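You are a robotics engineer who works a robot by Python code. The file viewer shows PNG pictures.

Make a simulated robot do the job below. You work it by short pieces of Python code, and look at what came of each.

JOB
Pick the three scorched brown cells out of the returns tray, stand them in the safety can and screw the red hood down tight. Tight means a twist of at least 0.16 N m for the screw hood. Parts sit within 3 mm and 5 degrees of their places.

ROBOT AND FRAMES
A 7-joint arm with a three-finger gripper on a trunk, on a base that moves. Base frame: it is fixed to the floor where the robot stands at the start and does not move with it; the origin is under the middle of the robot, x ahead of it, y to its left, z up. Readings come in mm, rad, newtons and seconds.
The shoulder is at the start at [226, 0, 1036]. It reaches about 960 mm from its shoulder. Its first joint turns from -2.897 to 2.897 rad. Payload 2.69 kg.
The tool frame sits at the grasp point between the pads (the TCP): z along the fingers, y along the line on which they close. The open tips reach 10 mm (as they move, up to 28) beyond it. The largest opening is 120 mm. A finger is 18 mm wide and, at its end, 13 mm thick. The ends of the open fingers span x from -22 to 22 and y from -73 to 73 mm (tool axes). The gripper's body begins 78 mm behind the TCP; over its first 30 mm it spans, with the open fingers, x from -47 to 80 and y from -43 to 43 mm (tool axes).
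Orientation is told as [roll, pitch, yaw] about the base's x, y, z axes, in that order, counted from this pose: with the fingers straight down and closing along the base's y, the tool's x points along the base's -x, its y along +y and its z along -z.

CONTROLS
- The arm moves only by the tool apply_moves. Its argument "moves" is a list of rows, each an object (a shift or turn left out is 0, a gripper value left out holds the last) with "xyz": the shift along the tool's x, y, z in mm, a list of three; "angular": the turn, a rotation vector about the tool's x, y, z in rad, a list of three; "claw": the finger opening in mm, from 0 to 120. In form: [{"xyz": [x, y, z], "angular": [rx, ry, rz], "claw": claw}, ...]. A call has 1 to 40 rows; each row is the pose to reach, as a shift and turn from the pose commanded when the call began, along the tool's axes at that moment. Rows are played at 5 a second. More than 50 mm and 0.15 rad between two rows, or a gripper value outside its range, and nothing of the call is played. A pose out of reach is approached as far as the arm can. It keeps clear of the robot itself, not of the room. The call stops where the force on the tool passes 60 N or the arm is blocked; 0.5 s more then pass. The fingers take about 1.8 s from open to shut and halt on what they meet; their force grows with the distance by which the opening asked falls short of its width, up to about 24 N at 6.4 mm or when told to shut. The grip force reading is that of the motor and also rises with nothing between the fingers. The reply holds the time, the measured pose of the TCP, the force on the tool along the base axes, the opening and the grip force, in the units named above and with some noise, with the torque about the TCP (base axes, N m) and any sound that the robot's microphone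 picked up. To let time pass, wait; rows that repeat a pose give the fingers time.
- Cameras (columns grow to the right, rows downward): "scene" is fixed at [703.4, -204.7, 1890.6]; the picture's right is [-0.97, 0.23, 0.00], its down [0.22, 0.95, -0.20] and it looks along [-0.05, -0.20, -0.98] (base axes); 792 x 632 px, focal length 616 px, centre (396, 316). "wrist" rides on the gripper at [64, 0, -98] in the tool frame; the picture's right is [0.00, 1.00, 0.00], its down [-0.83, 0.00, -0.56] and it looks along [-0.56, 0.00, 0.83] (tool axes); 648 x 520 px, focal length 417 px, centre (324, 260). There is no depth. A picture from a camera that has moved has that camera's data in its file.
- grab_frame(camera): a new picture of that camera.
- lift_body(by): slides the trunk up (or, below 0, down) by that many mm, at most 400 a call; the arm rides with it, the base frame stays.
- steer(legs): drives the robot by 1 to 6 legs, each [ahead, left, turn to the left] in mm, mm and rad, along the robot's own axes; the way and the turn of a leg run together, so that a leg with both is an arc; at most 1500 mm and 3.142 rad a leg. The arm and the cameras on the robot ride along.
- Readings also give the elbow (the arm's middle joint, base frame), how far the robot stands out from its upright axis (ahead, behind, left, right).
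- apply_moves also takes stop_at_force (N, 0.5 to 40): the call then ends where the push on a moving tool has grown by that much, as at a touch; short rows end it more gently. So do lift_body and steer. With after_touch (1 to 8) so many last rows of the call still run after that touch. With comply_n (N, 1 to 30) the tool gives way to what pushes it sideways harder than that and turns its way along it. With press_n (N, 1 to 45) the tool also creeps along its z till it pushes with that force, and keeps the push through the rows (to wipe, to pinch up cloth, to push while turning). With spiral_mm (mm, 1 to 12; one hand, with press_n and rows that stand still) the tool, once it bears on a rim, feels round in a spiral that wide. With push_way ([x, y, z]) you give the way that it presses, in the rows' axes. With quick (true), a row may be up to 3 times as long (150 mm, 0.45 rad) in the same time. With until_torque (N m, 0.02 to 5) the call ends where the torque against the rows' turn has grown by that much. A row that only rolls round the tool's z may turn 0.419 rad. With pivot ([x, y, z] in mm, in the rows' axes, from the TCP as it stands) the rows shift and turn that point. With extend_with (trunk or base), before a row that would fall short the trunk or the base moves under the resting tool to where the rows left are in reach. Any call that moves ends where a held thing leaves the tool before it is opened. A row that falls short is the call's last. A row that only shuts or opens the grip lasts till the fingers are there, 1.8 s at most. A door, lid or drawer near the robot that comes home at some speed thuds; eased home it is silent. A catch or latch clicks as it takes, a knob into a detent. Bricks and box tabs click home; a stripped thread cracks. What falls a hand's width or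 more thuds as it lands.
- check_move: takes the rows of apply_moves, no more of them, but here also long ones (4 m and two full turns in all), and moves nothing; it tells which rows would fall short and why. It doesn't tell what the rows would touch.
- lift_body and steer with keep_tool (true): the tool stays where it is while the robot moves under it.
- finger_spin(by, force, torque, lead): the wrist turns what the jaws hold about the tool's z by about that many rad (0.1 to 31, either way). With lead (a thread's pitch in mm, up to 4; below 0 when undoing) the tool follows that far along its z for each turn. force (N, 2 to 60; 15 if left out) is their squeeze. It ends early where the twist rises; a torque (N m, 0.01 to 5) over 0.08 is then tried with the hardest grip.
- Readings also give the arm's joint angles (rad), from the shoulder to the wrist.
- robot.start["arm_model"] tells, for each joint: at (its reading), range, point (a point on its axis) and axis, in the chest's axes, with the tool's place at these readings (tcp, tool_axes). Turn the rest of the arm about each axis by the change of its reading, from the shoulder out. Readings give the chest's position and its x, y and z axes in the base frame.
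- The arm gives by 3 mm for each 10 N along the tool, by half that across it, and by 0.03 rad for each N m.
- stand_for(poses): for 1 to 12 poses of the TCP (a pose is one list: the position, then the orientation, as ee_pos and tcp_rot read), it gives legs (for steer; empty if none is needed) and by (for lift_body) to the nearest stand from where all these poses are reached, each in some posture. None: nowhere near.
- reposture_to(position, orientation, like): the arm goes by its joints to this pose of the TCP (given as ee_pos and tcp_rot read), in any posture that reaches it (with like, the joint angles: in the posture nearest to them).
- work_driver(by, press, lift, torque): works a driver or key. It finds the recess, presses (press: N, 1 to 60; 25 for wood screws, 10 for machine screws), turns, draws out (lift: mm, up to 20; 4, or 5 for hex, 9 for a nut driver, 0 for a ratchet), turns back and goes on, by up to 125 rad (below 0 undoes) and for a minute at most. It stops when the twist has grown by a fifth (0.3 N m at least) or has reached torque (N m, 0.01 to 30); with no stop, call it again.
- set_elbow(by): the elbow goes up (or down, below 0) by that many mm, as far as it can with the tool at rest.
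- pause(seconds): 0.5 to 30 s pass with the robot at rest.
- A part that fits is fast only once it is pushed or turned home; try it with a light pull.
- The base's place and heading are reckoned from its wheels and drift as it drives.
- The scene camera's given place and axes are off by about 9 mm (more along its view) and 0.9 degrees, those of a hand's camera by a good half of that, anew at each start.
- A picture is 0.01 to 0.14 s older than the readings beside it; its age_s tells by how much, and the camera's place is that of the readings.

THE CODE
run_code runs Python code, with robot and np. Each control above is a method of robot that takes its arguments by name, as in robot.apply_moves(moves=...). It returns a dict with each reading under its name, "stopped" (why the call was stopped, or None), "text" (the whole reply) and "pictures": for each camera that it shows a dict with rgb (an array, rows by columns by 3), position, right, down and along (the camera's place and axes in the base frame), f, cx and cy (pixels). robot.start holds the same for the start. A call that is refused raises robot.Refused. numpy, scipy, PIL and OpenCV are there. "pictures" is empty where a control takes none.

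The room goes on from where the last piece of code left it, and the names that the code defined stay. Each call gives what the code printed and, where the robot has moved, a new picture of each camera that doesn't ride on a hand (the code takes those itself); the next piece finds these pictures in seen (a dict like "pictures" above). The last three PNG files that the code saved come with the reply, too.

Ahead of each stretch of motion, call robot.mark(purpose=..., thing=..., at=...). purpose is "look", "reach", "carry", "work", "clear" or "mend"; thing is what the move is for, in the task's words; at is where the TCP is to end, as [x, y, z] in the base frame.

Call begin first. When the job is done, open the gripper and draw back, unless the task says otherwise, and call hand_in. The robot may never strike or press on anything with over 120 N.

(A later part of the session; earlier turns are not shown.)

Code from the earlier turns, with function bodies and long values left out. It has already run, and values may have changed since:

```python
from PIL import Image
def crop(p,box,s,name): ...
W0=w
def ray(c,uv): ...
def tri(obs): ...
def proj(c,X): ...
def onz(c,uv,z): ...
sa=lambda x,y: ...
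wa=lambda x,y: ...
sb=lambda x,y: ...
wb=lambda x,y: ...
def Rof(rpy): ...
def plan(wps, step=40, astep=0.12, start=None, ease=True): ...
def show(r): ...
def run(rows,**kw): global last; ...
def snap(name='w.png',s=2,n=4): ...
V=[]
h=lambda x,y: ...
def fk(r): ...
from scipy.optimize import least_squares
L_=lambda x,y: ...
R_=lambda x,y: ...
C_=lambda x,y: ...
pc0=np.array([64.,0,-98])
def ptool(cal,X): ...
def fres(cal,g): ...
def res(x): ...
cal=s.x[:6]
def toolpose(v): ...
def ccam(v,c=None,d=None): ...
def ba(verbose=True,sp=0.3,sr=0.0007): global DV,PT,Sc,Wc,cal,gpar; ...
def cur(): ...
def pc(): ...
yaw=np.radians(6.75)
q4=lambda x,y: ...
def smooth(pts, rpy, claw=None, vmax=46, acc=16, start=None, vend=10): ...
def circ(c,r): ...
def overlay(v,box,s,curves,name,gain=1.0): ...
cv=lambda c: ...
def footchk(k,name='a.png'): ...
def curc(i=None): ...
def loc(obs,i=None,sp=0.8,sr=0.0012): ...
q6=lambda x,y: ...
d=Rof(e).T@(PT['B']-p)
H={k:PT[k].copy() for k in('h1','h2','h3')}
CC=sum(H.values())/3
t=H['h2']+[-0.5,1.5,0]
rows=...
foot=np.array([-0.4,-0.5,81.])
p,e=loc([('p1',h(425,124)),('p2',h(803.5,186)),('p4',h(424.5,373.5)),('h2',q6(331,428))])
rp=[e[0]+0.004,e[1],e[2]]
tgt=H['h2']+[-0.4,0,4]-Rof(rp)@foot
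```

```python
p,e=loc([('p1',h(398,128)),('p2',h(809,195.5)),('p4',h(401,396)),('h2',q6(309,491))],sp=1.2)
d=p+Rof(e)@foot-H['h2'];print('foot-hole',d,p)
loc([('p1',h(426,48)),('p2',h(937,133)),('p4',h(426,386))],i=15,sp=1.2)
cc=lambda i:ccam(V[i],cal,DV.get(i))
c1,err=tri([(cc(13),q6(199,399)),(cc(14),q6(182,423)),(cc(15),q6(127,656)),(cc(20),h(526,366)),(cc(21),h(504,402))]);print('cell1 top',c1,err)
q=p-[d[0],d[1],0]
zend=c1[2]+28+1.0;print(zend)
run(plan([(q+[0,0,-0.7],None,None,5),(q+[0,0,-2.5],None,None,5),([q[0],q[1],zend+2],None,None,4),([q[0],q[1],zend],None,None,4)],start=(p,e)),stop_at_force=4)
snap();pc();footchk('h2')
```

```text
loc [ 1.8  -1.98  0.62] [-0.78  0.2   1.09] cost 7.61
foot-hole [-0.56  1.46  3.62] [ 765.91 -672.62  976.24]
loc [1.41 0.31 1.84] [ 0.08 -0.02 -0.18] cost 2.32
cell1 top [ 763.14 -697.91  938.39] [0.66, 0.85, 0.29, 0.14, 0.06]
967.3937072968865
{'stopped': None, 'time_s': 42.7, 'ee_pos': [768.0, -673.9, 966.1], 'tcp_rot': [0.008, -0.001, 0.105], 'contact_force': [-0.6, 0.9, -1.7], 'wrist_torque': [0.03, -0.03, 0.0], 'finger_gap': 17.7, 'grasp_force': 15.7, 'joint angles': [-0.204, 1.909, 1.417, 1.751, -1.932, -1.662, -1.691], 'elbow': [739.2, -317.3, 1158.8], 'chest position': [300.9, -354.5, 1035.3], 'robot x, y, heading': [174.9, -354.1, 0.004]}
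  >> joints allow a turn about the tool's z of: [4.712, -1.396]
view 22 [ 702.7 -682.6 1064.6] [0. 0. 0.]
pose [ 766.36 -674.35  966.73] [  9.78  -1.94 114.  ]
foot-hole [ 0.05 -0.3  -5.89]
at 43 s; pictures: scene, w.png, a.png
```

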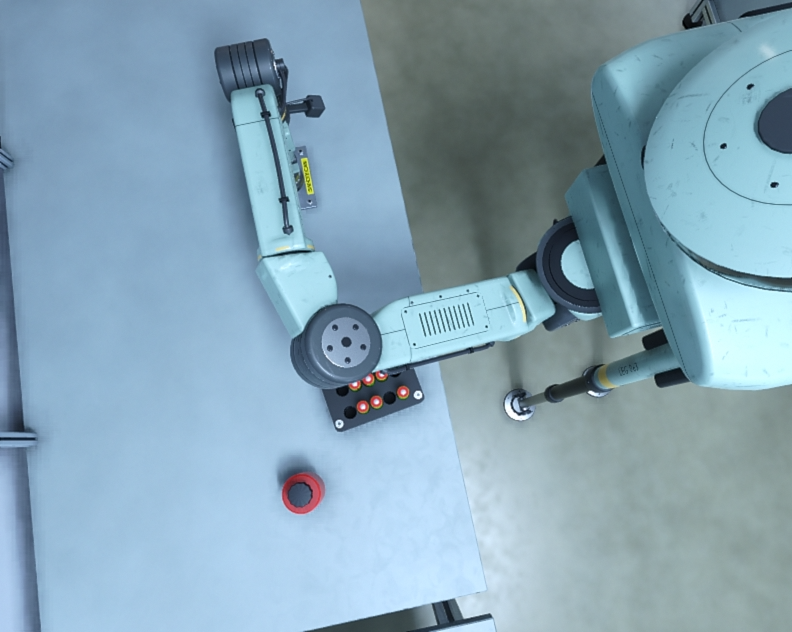

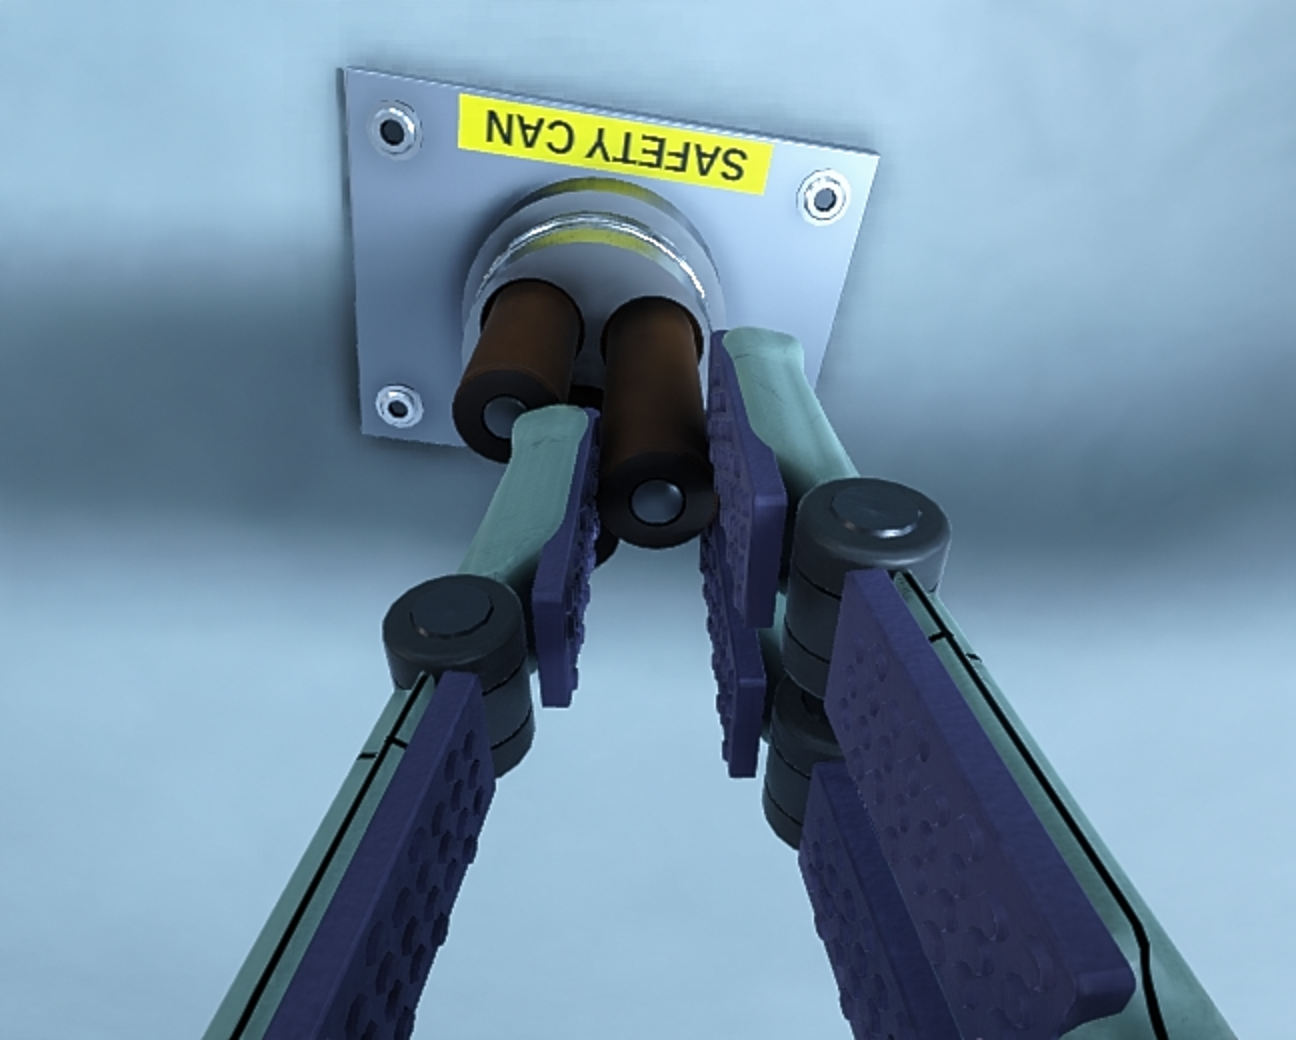

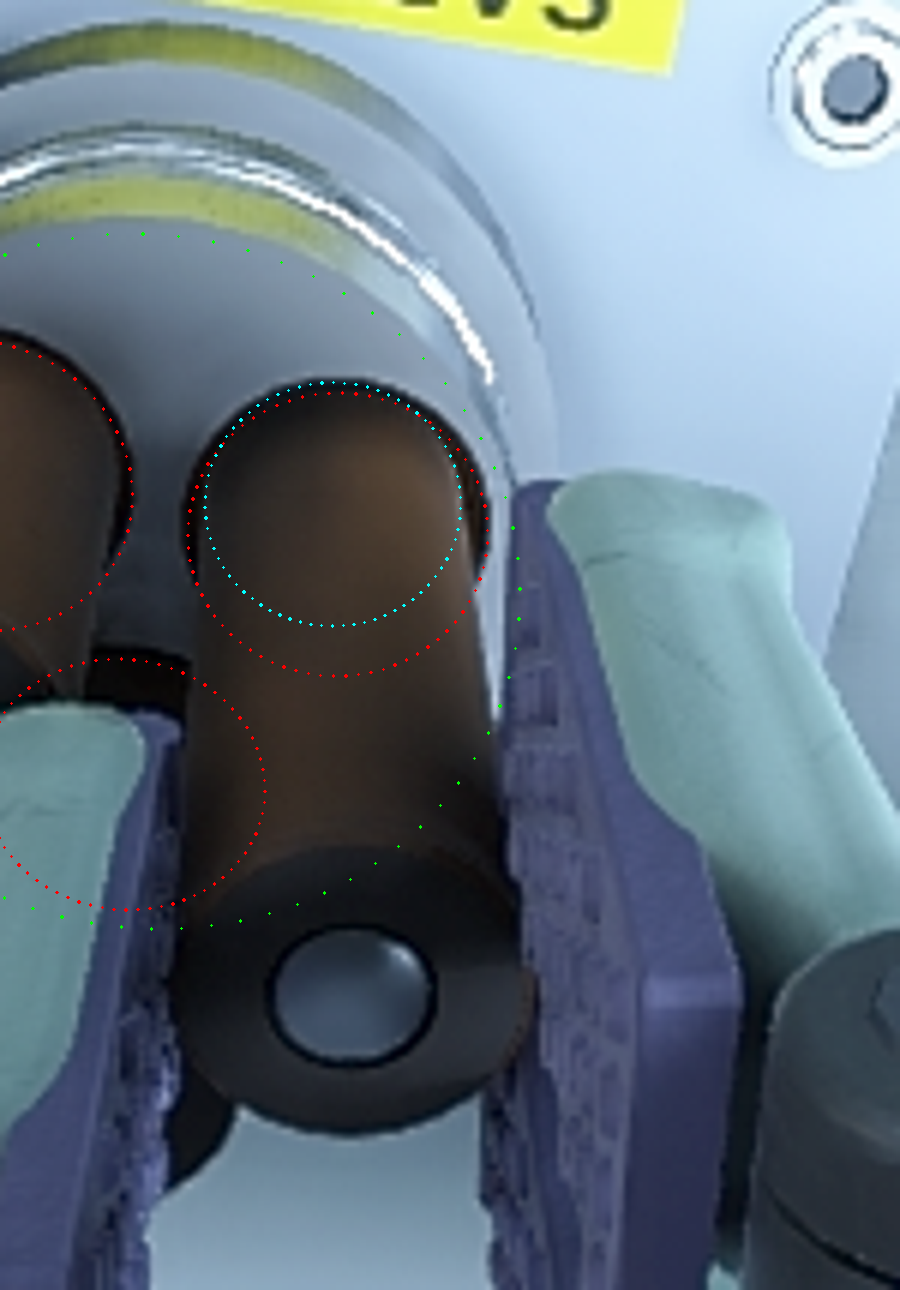

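```python
run([{'xyz':[0.2,0,z]} for z in (2,4,5.3)],stop_at_force=3)
snap(None);pc();footchk('h2')
```

```text
{'stopped': None, 'time_s': 43.5, 'ee_pos': [767.0, -673.1, 962.3], 'tcp_rot': [0.008, -0.001, 0.105], 'contact_force': [0.1, 0.2, 1.9], 'wrist_torque': [0.01, 0.04, 0.01], 'finger_gap': 17.7, 'grasp_force': 15.5, 'joint angles': [-0.204, 1.904, 1.422, 1.756, -1.927, -1.658, -1.695], 'elbow': [740.6, -318.4, 1156.0], 'chest position': [300.8, -354.5, 1035.3], 'robot x, y, heading': [174.9, -354.1, 0.004]}
  >> joints allow a turn about the tool's z of: [4.712, -1.396]
view 23 [ 702.7 -683.  1060.2] [0. 0. 0.]
pose [ 766.26 -674.99  962.24] [  7.38  -0.61 114.01]
foot-hole [ -0.14  -1.15 -10.38]
at 44 s; pictures: scene, a.png
```

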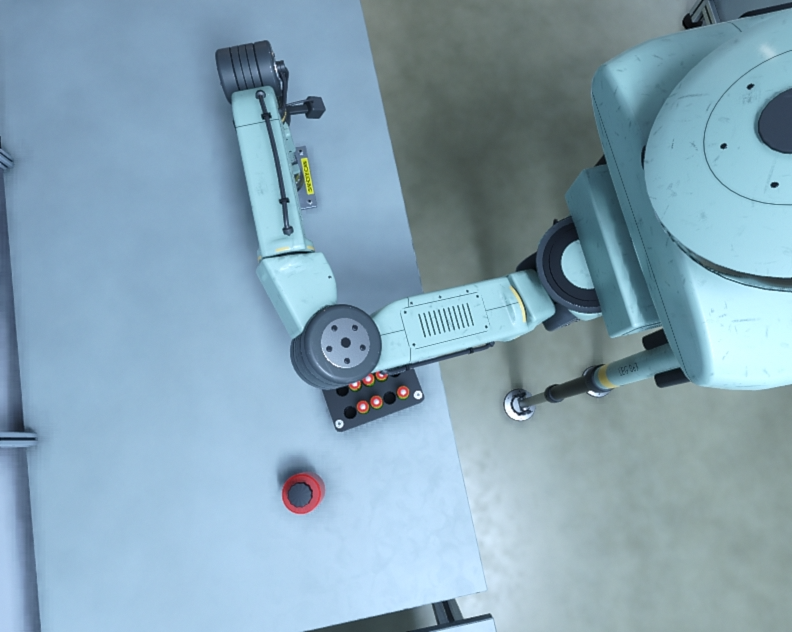

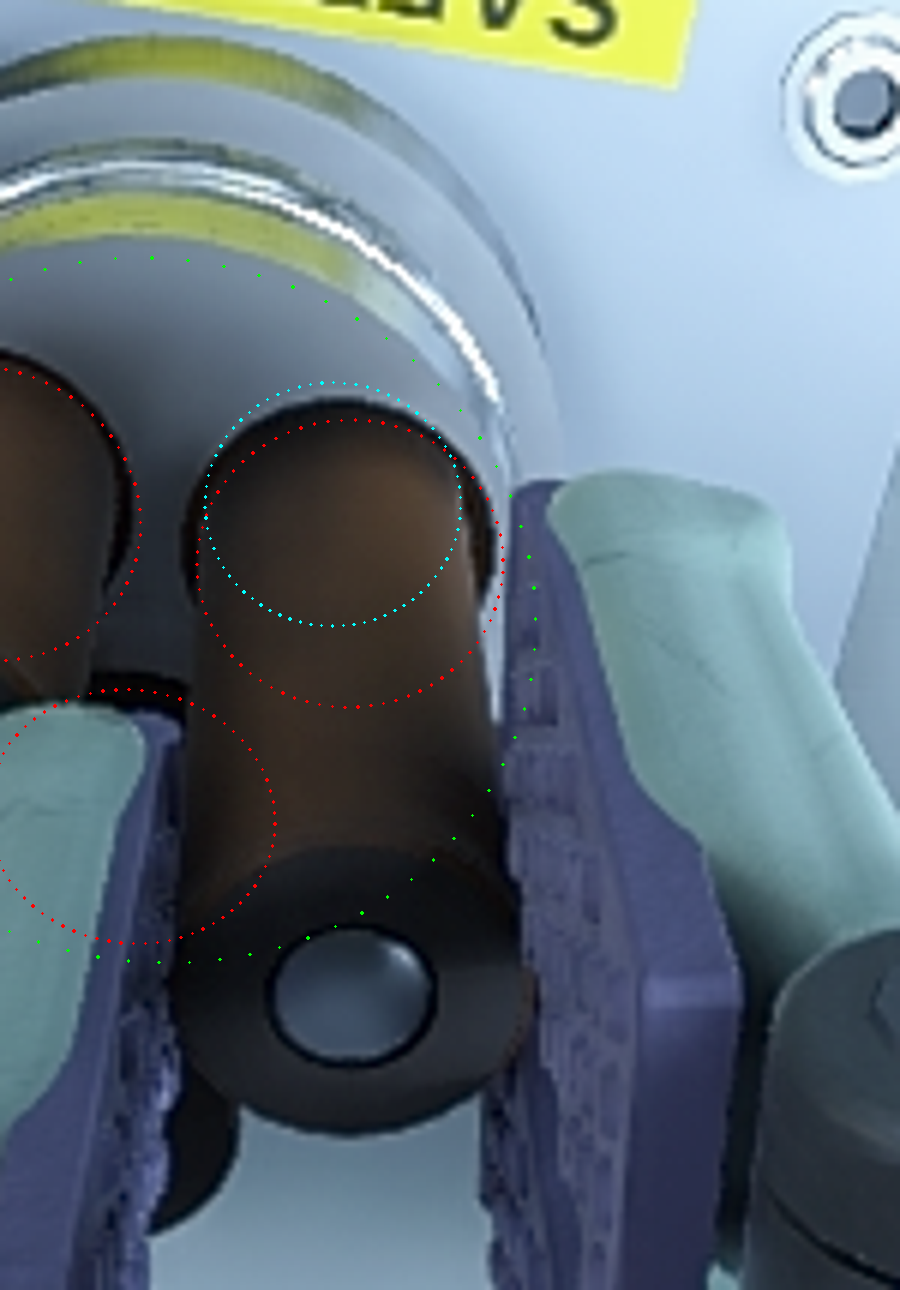

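```python
robot.mark(purpose='clear',thing='third scorched brown cell',at=[767,-673.6,963])
run([{'xyz':[0,0,-0.8],'claw':23}]*3)
snap();pc()
```

```text
{'stopped': None, 'time_s': 44.5, 'ee_pos': [767.0, -673.0, 962.7], 'tcp_rot': [0.007, 0.001, 0.107], 'contact_force': [-0.3, -0.3, 0.7], 'wrist_torque': [0.01, 0.0, 0.0], 'finger_gap': 22.3, 'grasp_force': 0.1, 'joint angles': [-0.204, 1.904, 1.421, 1.756, -1.927, -1.658, -1.695], 'elbow': [740.1, -318.3, 1158.5], 'chest position': [300.8, -354.5, 1035.3], 'robot x, y, heading': [174.9, -354.1, 0.004]}
  >> mean force: [0.25, 0.31, 0.79]
  >> joints allow a turn about the tool's z of: [4.712, -1.396]
view 24 [ 702.7 -682.8 1060.6] [0. 0. 0.]
pose [ 766.25 -674.9   962.62] [  6.2   -0.36 114.14]
at 45 s; pictures: scene, w.png
```

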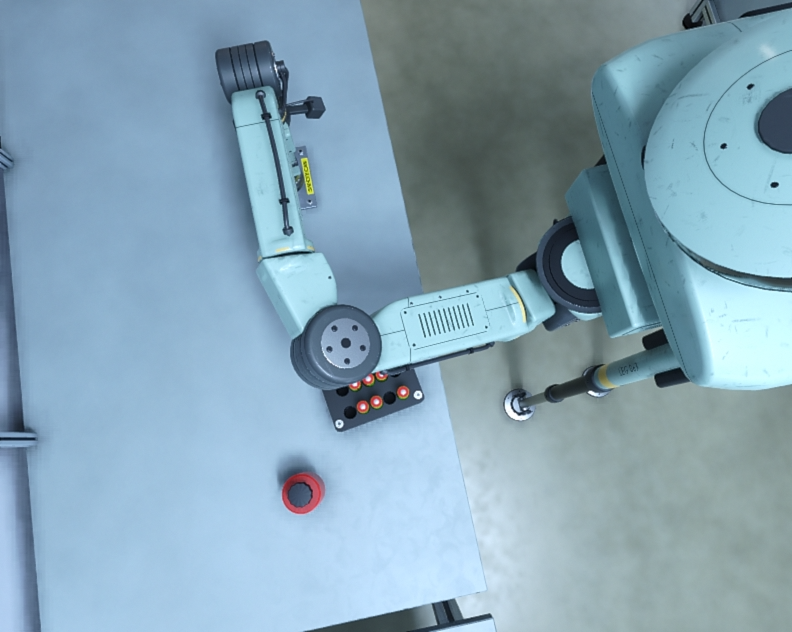

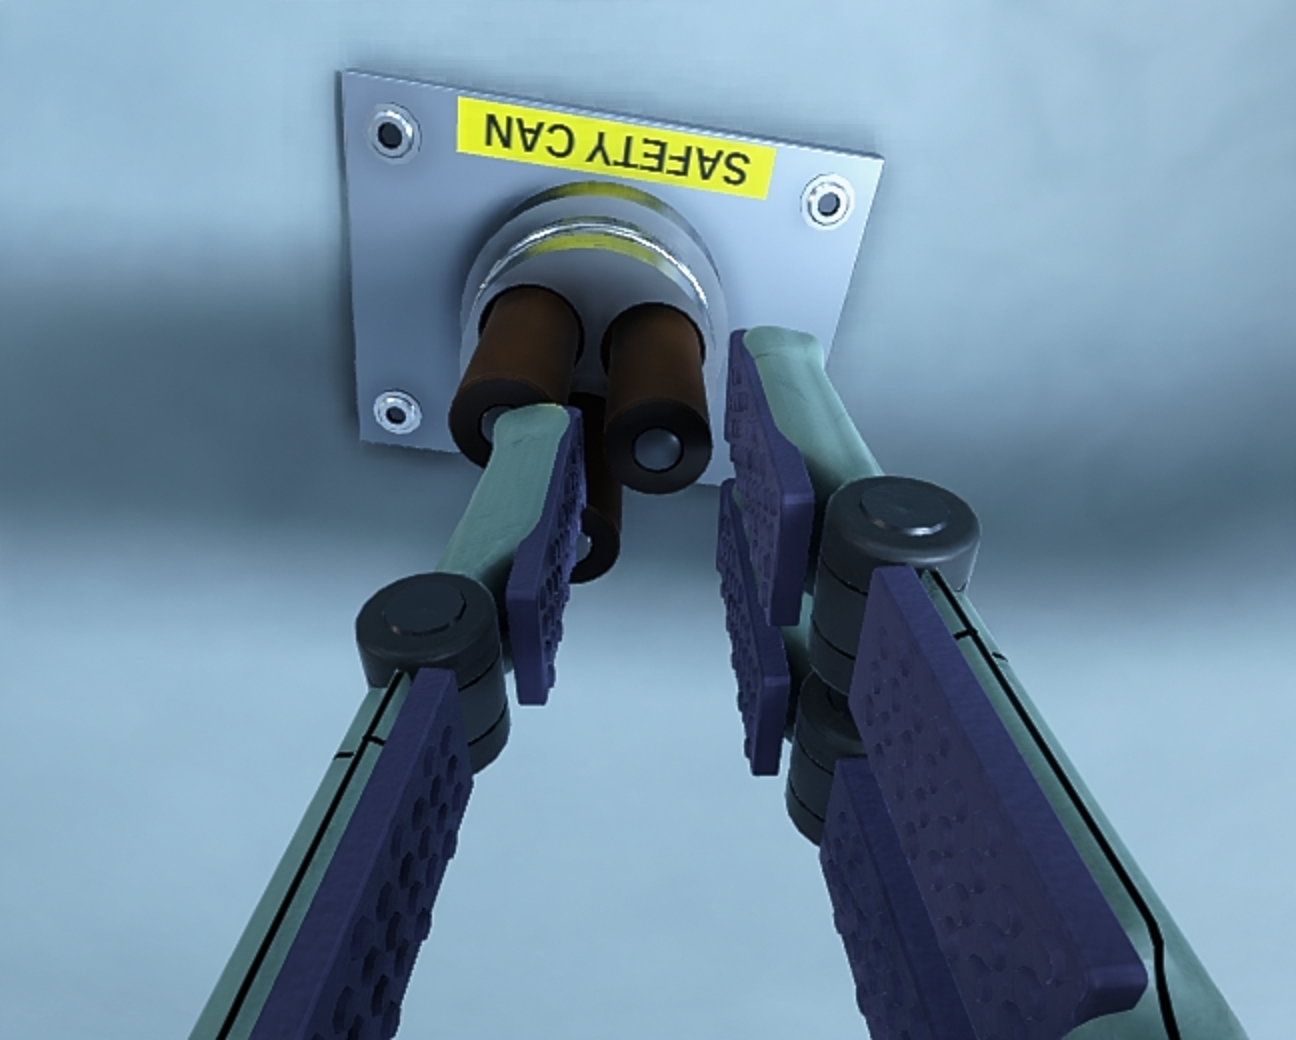

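```python
loc([('p1',h(392,131)),('p2',h(827,202)),('p4',h(397,412))],sp=1.2)
for z in (929,932,935): print(z,onz(cc(24),h(657,450),z),np.linalg.norm(onz(cc(24),h(604,446),z)-onz(cc(24),h(712,446),z)))
K=PT['knob'];print(K)
def hoodcv(c,K,zb=850,r=30.5,zs=917,rt=28,zt=920,rk=18,zk=938):
    return [(proj(c,circ([K[0],K[1],z],rr)),col) for z,rr,col in((zb,r,'yellow'),(zs,r,'yellow'),(zt,rk,'cyan'),(zk,rk,'lime'))]
overlay(V[5],(480,270,640,440),6,hoodcv(cc(5),K),'a.png')
overlay(W0,(460,405,550,505),9,hoodcv(Wc,K),'b.png')
cancv=lambda c:[(proj(c,circ([CC[0],CC[1],z],rr)),col) for z,rr,col in((891.5,26.7,'lime'),(866,32,'yellow'),(854,32,'cyan'))]
overlay(V[1],(0,140,70,260),9,cancv(cc(1)),'c1.png');overlay(V[0],(350,260,430,345),12,cancv(cc(0)),'c2.png')
im=Image.new('RGB',(1590,1080));im.paste(Image.open('c1.png'),(0,0));im.paste(Image.open('c2.png'),(630,0))
import os;os.remove('c1.png');os.remove('c2.png');im.save('c.png')
```

```text
loc [1.07 0.8  0.72] [ 0.09 -0.02  0.21] cost 1.15
929 [ 769.   -673.06  929.  ] 18.35427633705557
932 [ 767.35 -673.29  932.  ] 17.912747005585985
935 [ 765.7  -673.52  935.  ] 17.47121767411641
[ 848.1  -148.03  937.98]
at 45 s; pictures: a.png, b.png, c.png
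```

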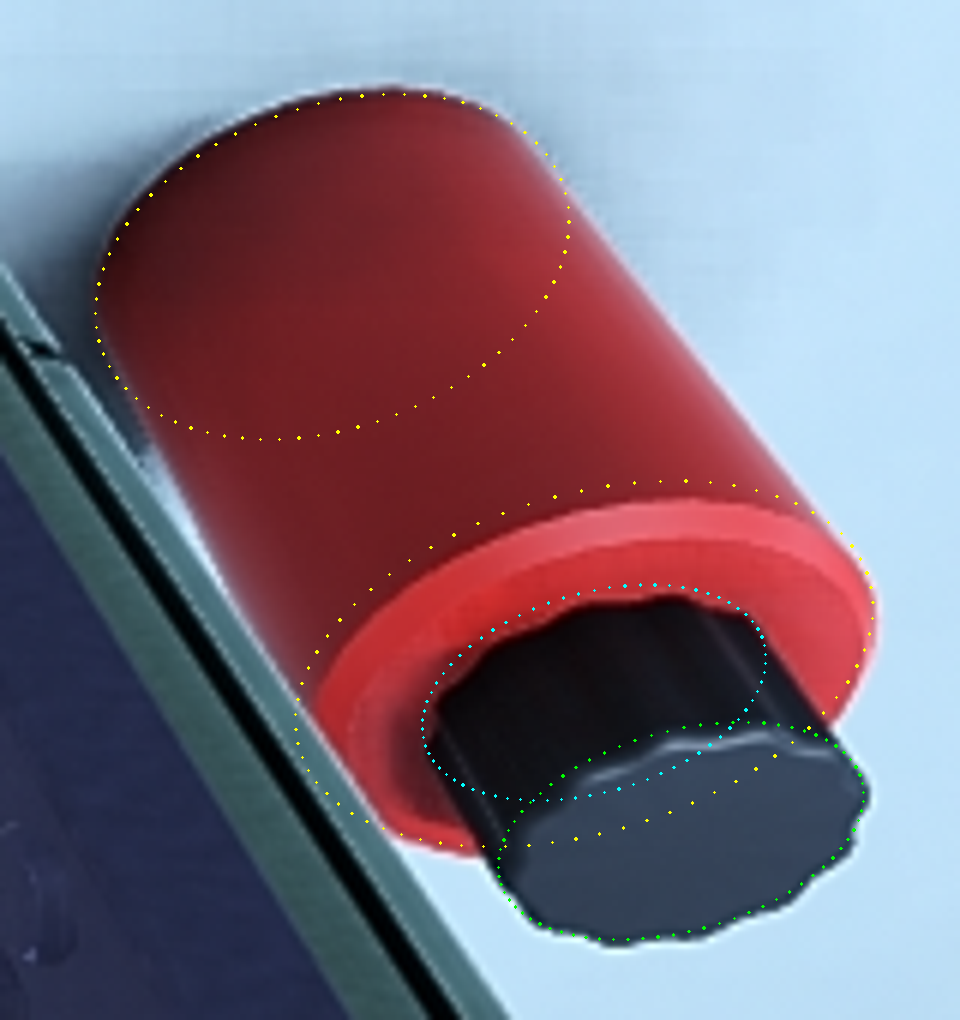

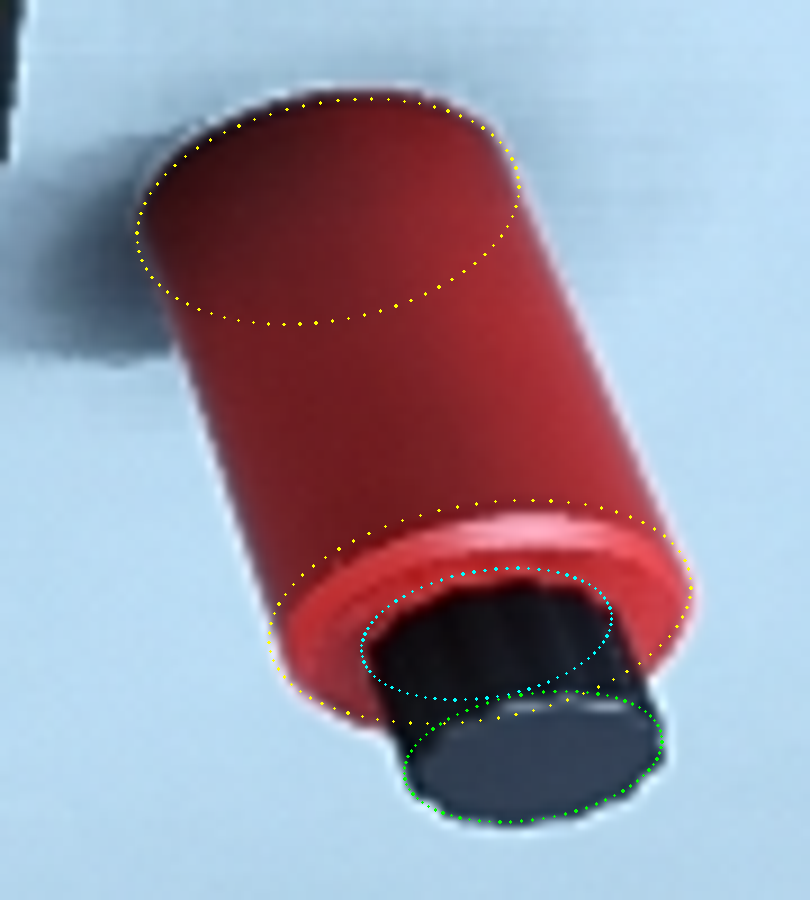

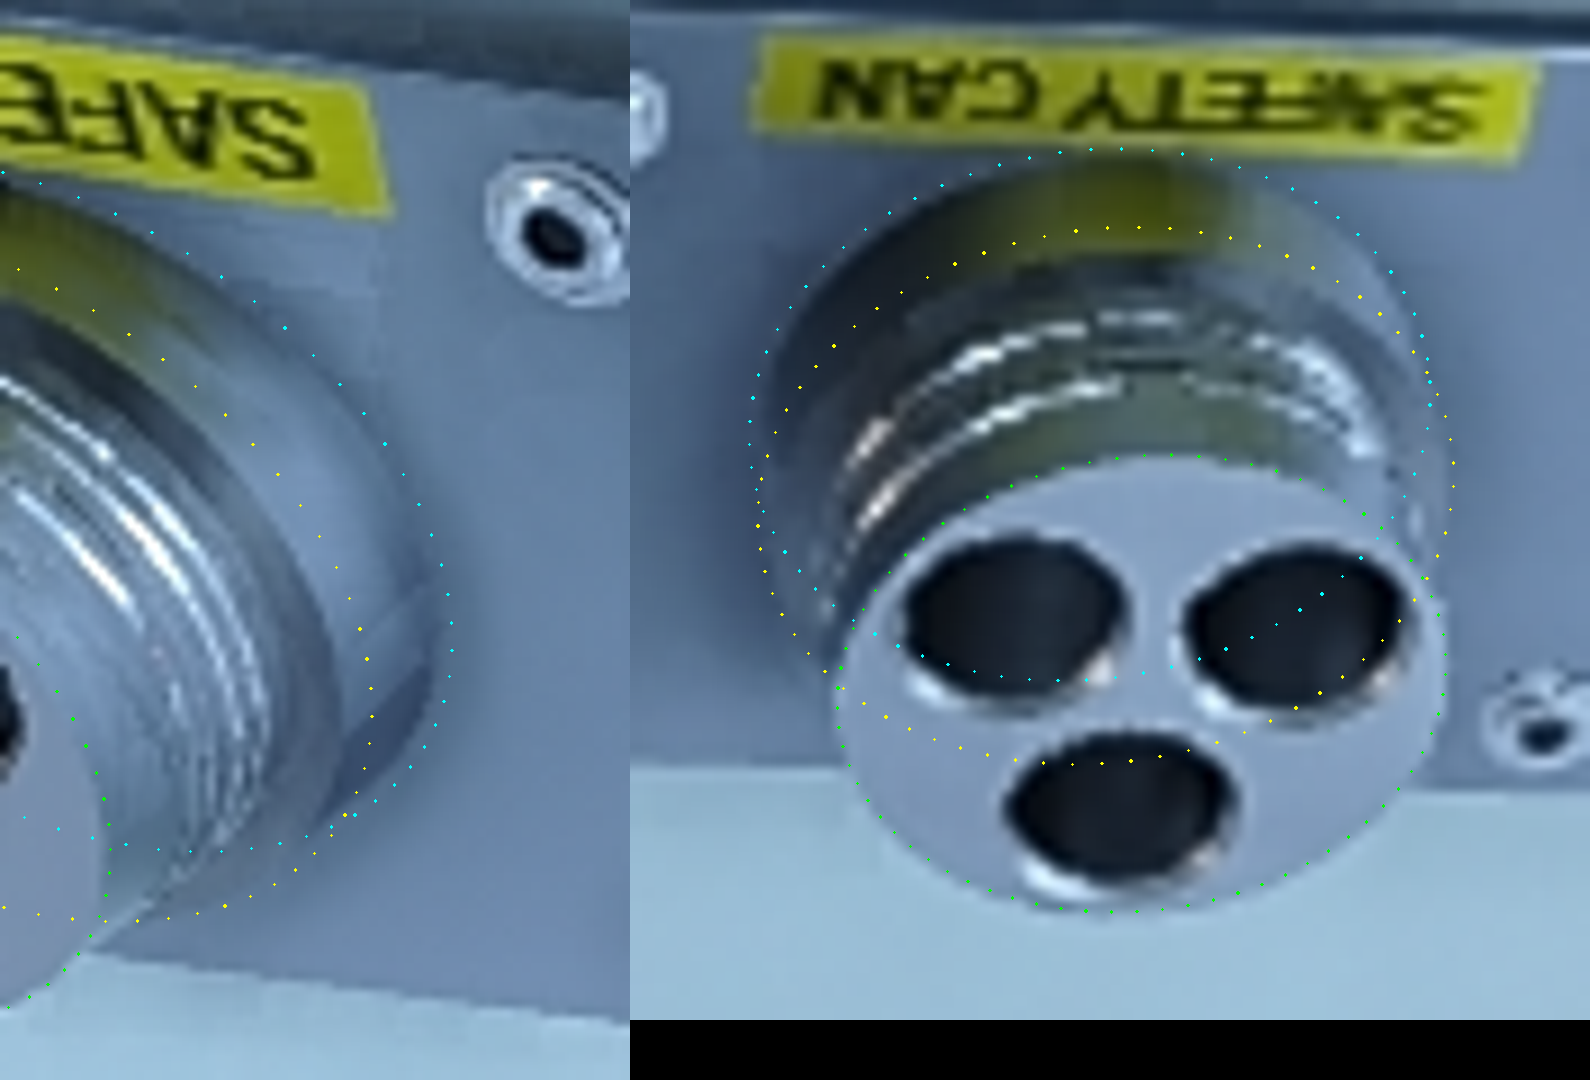

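```python
robot.mark(purpose='reach',thing='red hood',at=[848.1,-148,951])
p,e=curc(); e=e+[0,0,0.001]
rows=smooth([p+[0,0,14],p+[1,10,28],p+[5,36,36],[K[0]-6,K[1]-38,1002],[K[0]-1,K[1]-8,996],[K[0],K[1],984]],[0,0,yaw],acc=14,start=(p,e))
for r_ in rows[2:]: r_['claw']=52.
run(rows);snap();pc()
overlay(V[-1],(220,60,440,300),5,hoodcv(cc(len(V)-1),K,zb=848.5,r=30.3,zs=918.5,zt=921.5,zk=938.5),'a.png')
```

```text
{'stopped': None, 'time_s': 48.0, 'ee_pos': [849.6, -148.0, 984.9], 'tcp_rot': [0.002, 0.0, 0.115], 'contact_force': [0.5, -0.1, 0.9], 'wrist_torque': [0.0, -0.03, 0.0], 'finger_gap': 51.6, 'grasp_force': 0.1, 'joint angles': [-1.314, 1.836, 1.325, 1.702, -1.869, -1.773, -0.562], 'elbow': [519.6, -26.5, 1136.2], 'chest position': [300.9, -354.6, 1034.9], 'robot x, y, heading': [174.9, -354.1, 0.004]}
  >> joints allow a turn about the tool's z of: [3.491, -1.745]
view 25 [ 787.4 -155.9 1081.8] [0. 0. 0.]
pose [ 850.98 -148.34  983.82] [ -0.5   -0.24 119.1 ]
at 48 s; pictures: scene, w.png, a.png
```

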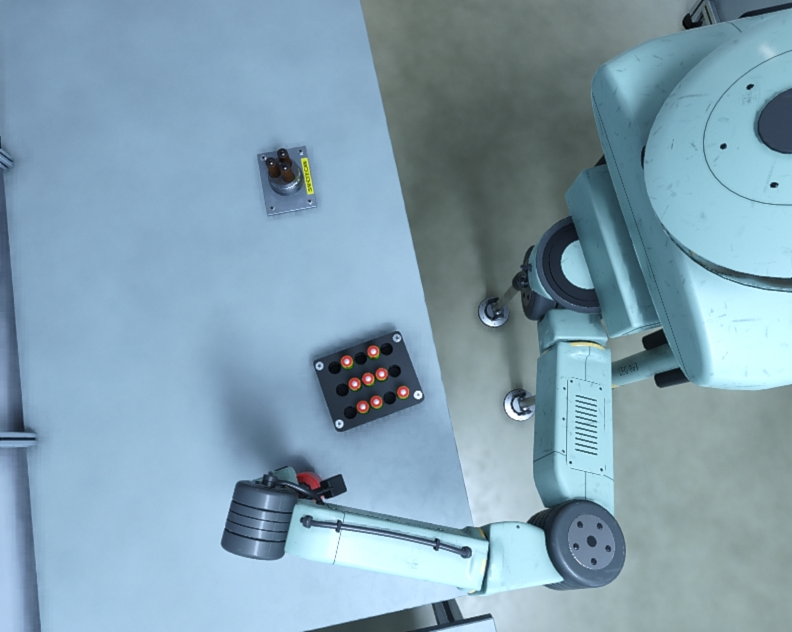

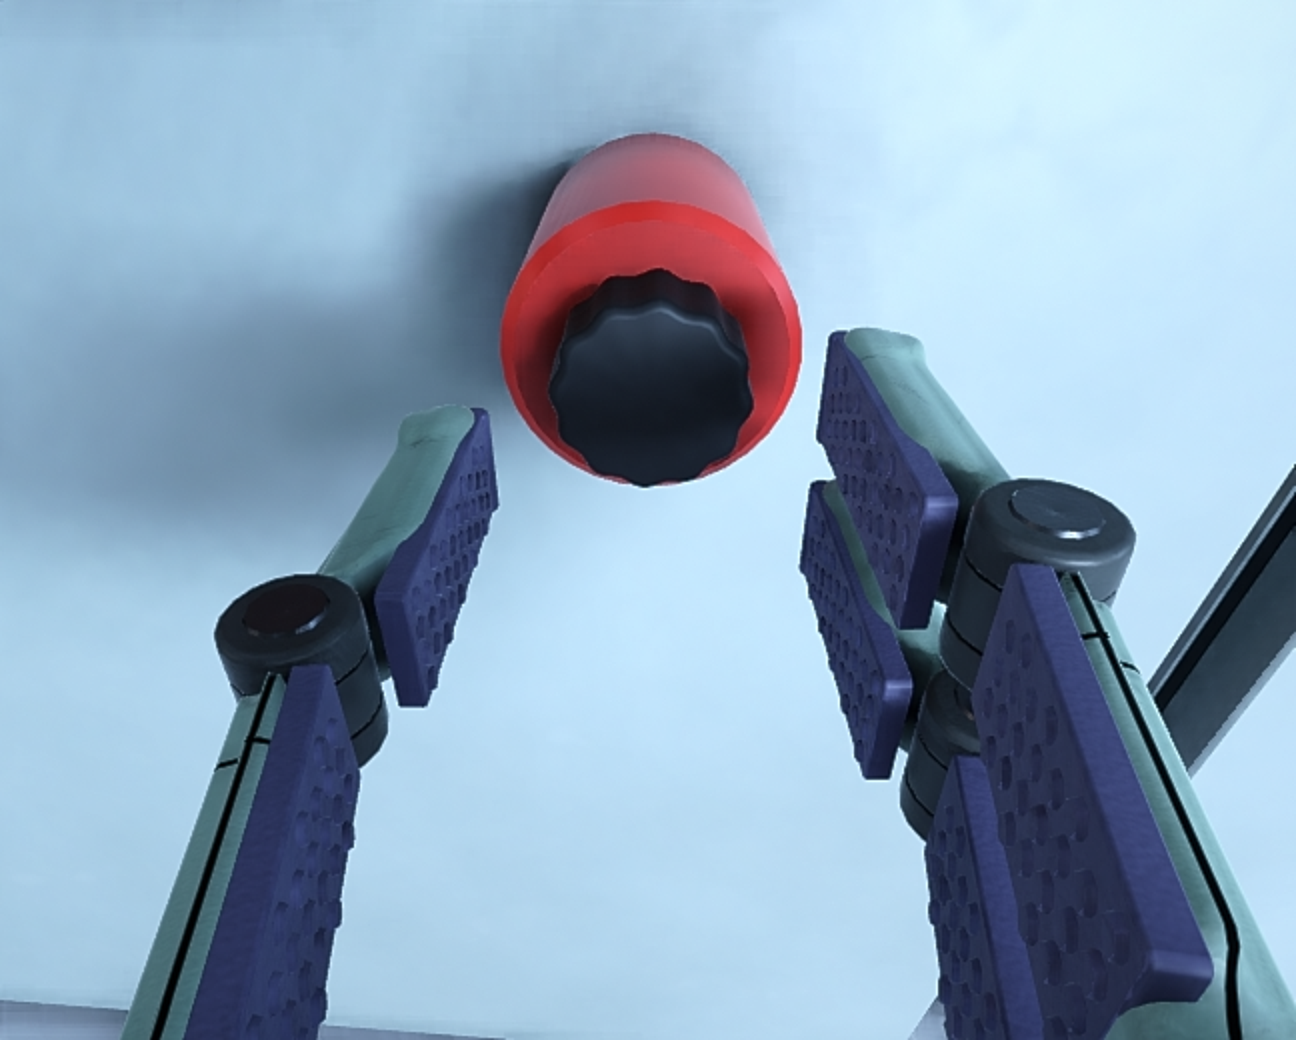

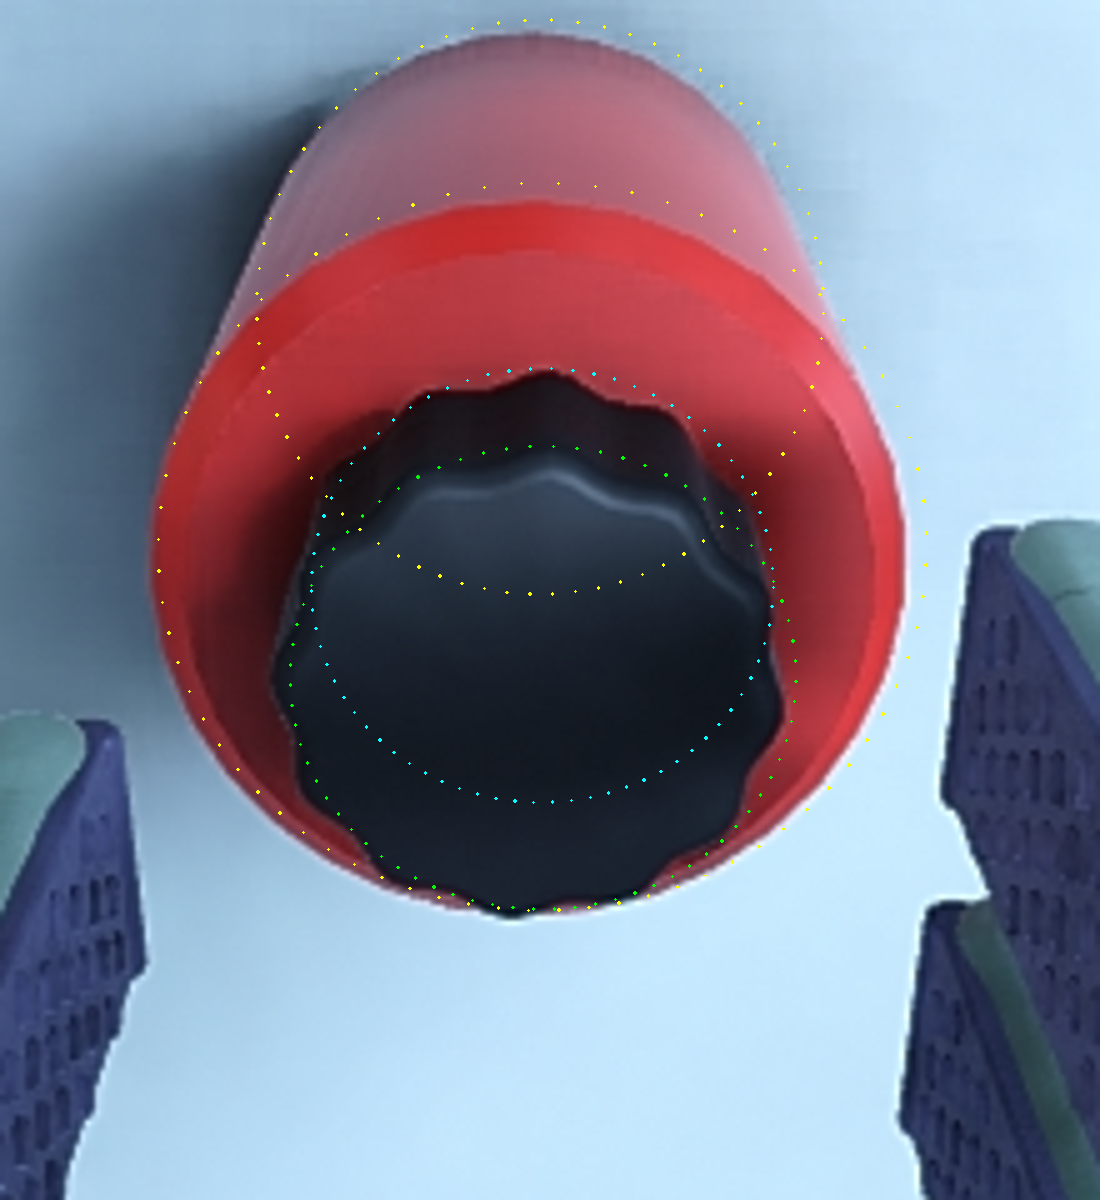

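```python
q5=lambda x,y:(220+x/5,60+y/5)
c=cc(25)
sh=[q5(*u) for u in [(530,201),(150,570),(905,570),(560,913),(300,275),(760,277),(240,785),(815,785)]]
bs=[q5(*u) for u in [(530,33),(400,66),(660,67)]]
def fitc(P,r=None):
    s=least_squares(lambda x:np.linalg.norm(P[:,:2]-x[:2],axis=1)-(x[2] if r is None else r),[*P[:,:2].mean(0)+[20,0],30]);return s.x,np.abs(s.fun).max().round(2)
for z in(916,918.5,921): print(z,fitc(np.array([onz(c,u,z) for u in sh])))
print(fitc(np.array([onz(c,u,848.5) for u in bs]),30))
x,_=fitc(np.array([onz(c,u,918.5) for u in sh]))
p,e=cur();yh=0.305
t=np.array([x[0]+0.3,x[1]-0.3,952.5]);print(t-p)
run(plan([([t[0],t[1],967],[0,0,yh],None,10),(t,None,None,8)],start=(p,e)),stop_at_force=5)
snap();pc()
```

```text
916 (array([ 850.03, -148.98,   30.28]), np.float64(0.15))
918.5 (array([ 848.99, -149.1 ,   29.8 ]), np.float64(0.15))
921 (array([ 847.95, -149.22,   29.32]), np.float64(0.14))
(array([ 849.2 , -149.11,   30.  ]), np.float64(0.07))
[ -1.68  -1.06 -31.32]
{'stopped': None, 'time_s': 49.7, 'ee_pos': [849.9, -149.2, 952.5], 'tcp_rot': [0.004, 0.0, 0.298], 'contact_force': [-0.4, 0.4, 0.7], 'wrist_torque': [0.01, -0.01, 0.02], 'finger_gap': 51.6, 'grasp_force': 0.0, 'joint angles': [-1.332, 1.815, 1.379, 1.752, -1.845, -1.712, -0.757], 'elbow': [513.8, -22.6, 1128.3], 'chest position': [300.8, -354.5, 1035.2], 'robot x, y, heading': [174.9, -354.1, 0.004]}
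  >> joints allow a turn about the tool's z of: [3.665, -2.094]
view 26 [ 787.3 -168.6 1049.5] [0. 0. 0.]
pose [ 848.16 -149.1   951.44] [  4.31   0.94 303.45]
at 50 s; pictures: scene, w.png
```

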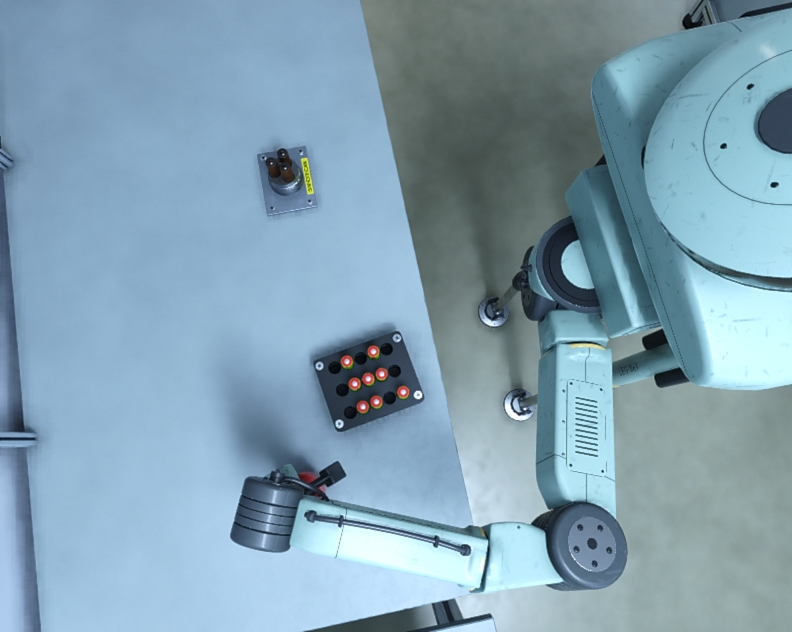

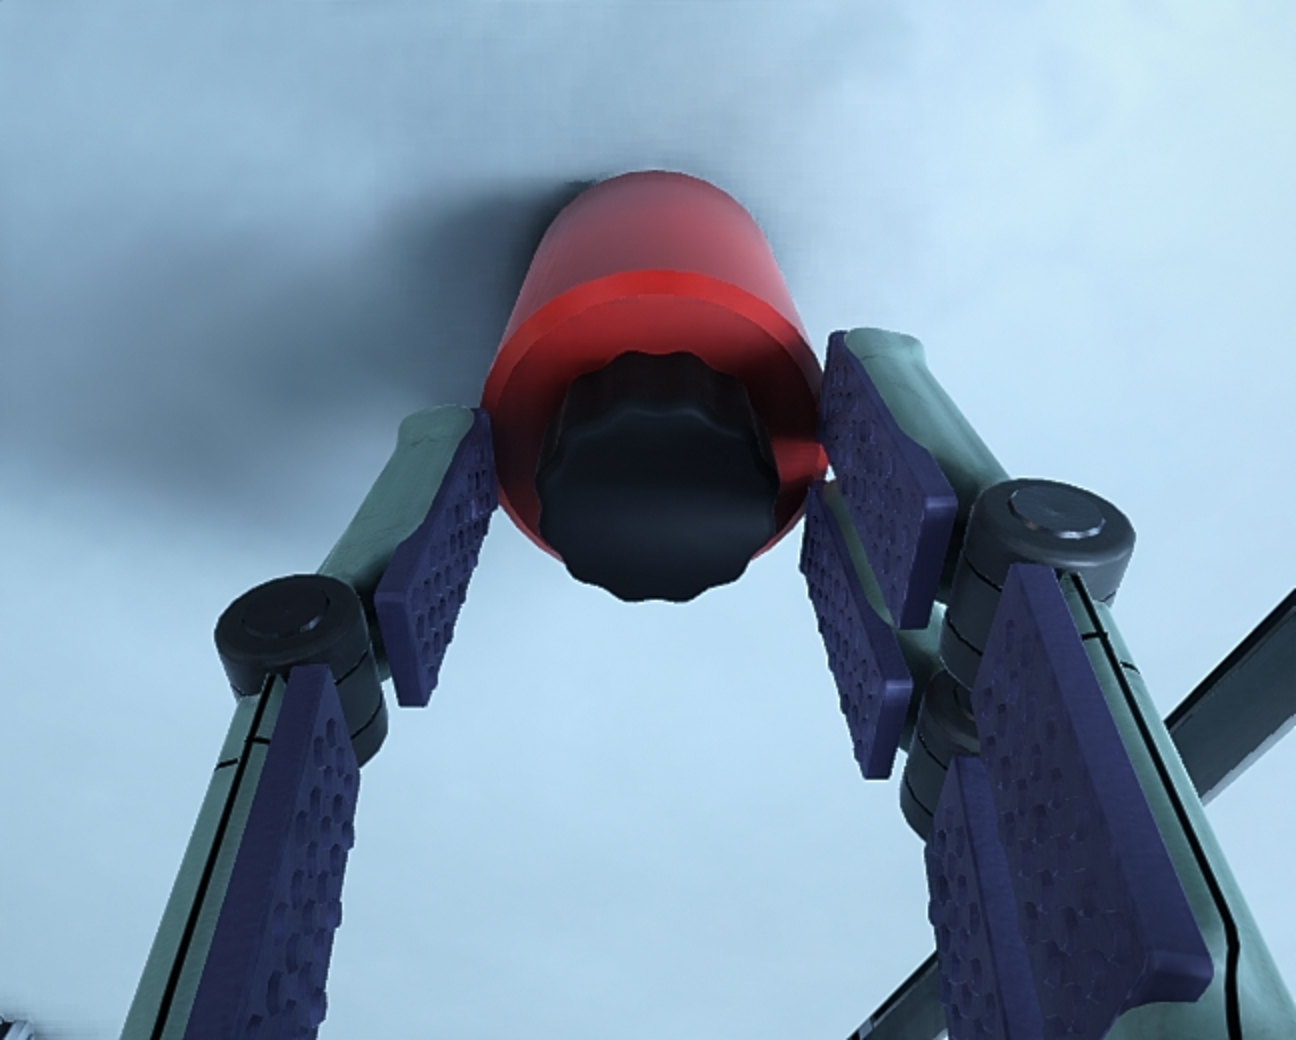

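```python
from scipy.ndimage import map_coordinates,gaussian_filter
HR=29.9;HL=70.
def hoodpts(x):
    # x: shoulder centre (tool), foot xy (tool)
    top=np.array(x[:3]);ax=np.array([x[3]-x[0],x[4]-x[1],HL]);ax/=np.linalg.norm(ax)
    u=np.cross([0,1,0],ax);u/=np.linalg.norm(u);w=np.cross(ax,u);bot=top+ax*HL
    cam=pc0+cal[:3]-top;a=np.arctan2(cam@w,cam@u);b=np.arccos(HR/np.hypot(cam@u,cam@w))
    rad=lambda t:np.outer(np.cos(t),u)+np.outer(np.sin(t),w)
    t1=a+np.linspace(-b*0.9,b*0.9,25)
    cs=[top+HR*rad(t1),bot+HR*rad(t1)]
    for sg in(-1,1): cs.append(top+HR*rad(np.array([a+sg*b]))+np.outer(np.linspace(8,HL-3,14),ax))
    return [ptool(cal,c_) for c_ in cs]
def fithood(v,x0,name='a.png',zs=1.0):
    im=v['rgb'].astype(float);red=gaussian_filter(im[...,0]-(im[...,1]+im[...,2])/2,0.6);x=np.array(x0,float)
    for rng in(8,4,2.5):
        cs=hoodpts(x);N=[];T=[]
        for uv in cs:
            tg=np.gradient(uv,axis=0);n=np.stack([-tg[:,1],tg[:,0]],1);n/=np.linalg.norm(n,axis=1)[:,None]
            n*=np.sign(np.sum(n*(np.array([327,230])-uv),1))[:,None]
            s=np.arange(-rng,rng+.01,.1)
            for a,b in zip(uv,n):
                pr=map_coordinates(red,[(a[1]+s*b[1])-.5,(a[0]+s*b[0])-.5],order=3);T.append(a+b*s[np.argmax(np.gradient(pr))]);N.append(b)
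        T=np.array(T);N=np.array(N)
        so=least_squares(lambda y:np.r_[np.sum((np.concatenate(hoodpts(y))-T)*N,1),(y[2]-x0[2])/zs*2],x,loss='soft_l1',f_scale=0.4);x=so.x
    print('hood',x,'rms',np.sqrt(np.median(so.fun**2)).round(2))
    overlay(v,(220,60,440,310),5,[(np.concatenate(hoodpts(x)),'yellow')],name);return x
hx=fithood(V[-1],[0,0,34,0,0])
```

```text
hood [-0.75  0.44 34.01 -0.56  0.02] rms 0.11
at 50 s; pictures: a.png
```

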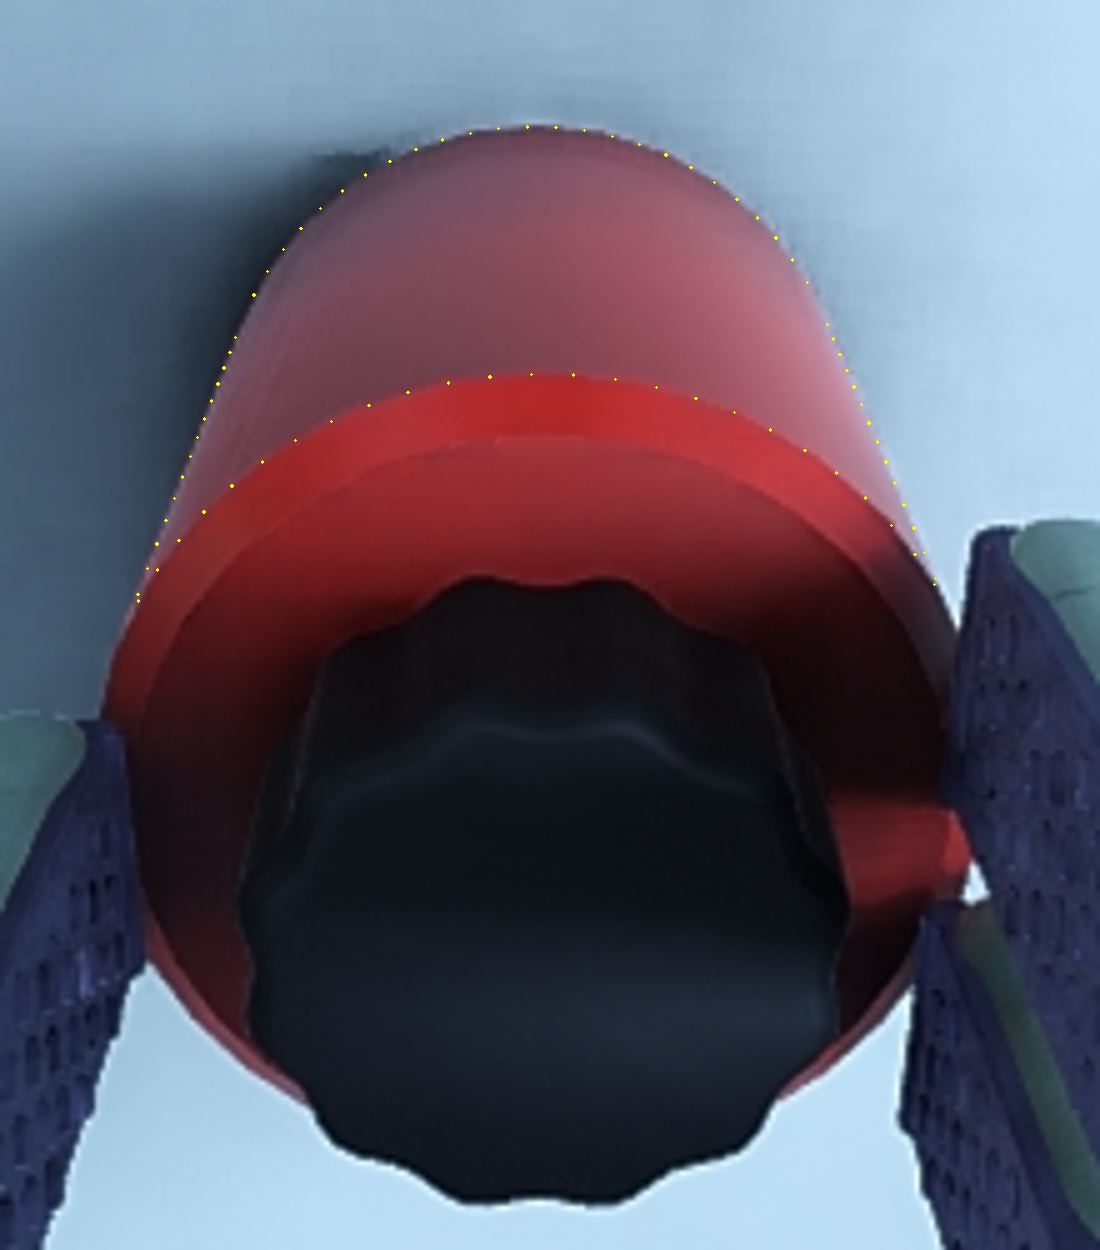

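```python
run([{'xyz':[-0.5,0.2,0.3],'claw':26}]*3)
snap(None);pc();hx=fithood(V[-1],hx)
```

```text
{'stopped': None, 'time_s': 51.1, 'ee_pos': [851.0, -149.9, 953.3], 'tcp_rot': [0.002, 0.0, 0.298], 'contact_force': [-0.1, -0.1, -0.2], 'wrist_torque': [-0.03, -0.03, 0.02], 'finger_gap': 35.2, 'grasp_force': 21.0, 'joint angles': [-1.33, 1.813, 1.379, 1.749, -1.845, -1.712, -0.756], 'elbow': [515.5, -24.9, 1128.1], 'chest position': [300.8, -354.5, 1035.2], 'robot x, y, heading': [174.9, -354.1, 0.004]}
  >> mean force: [0.23, 0.0, 0.82]
  >> joints allow a turn about the tool's z of: [3.665, -2.094]
view 27 [ 787.4 -169.  1050.9] [0. 0. 0.]
pose [ 848.4  -149.51  952.93] [  4.47  -0.38 302.49]
hood [ 0.18 -0.02 34.1   0.41  0.08] rms 0.1
at 51 s; pictures: scene, a.png
```

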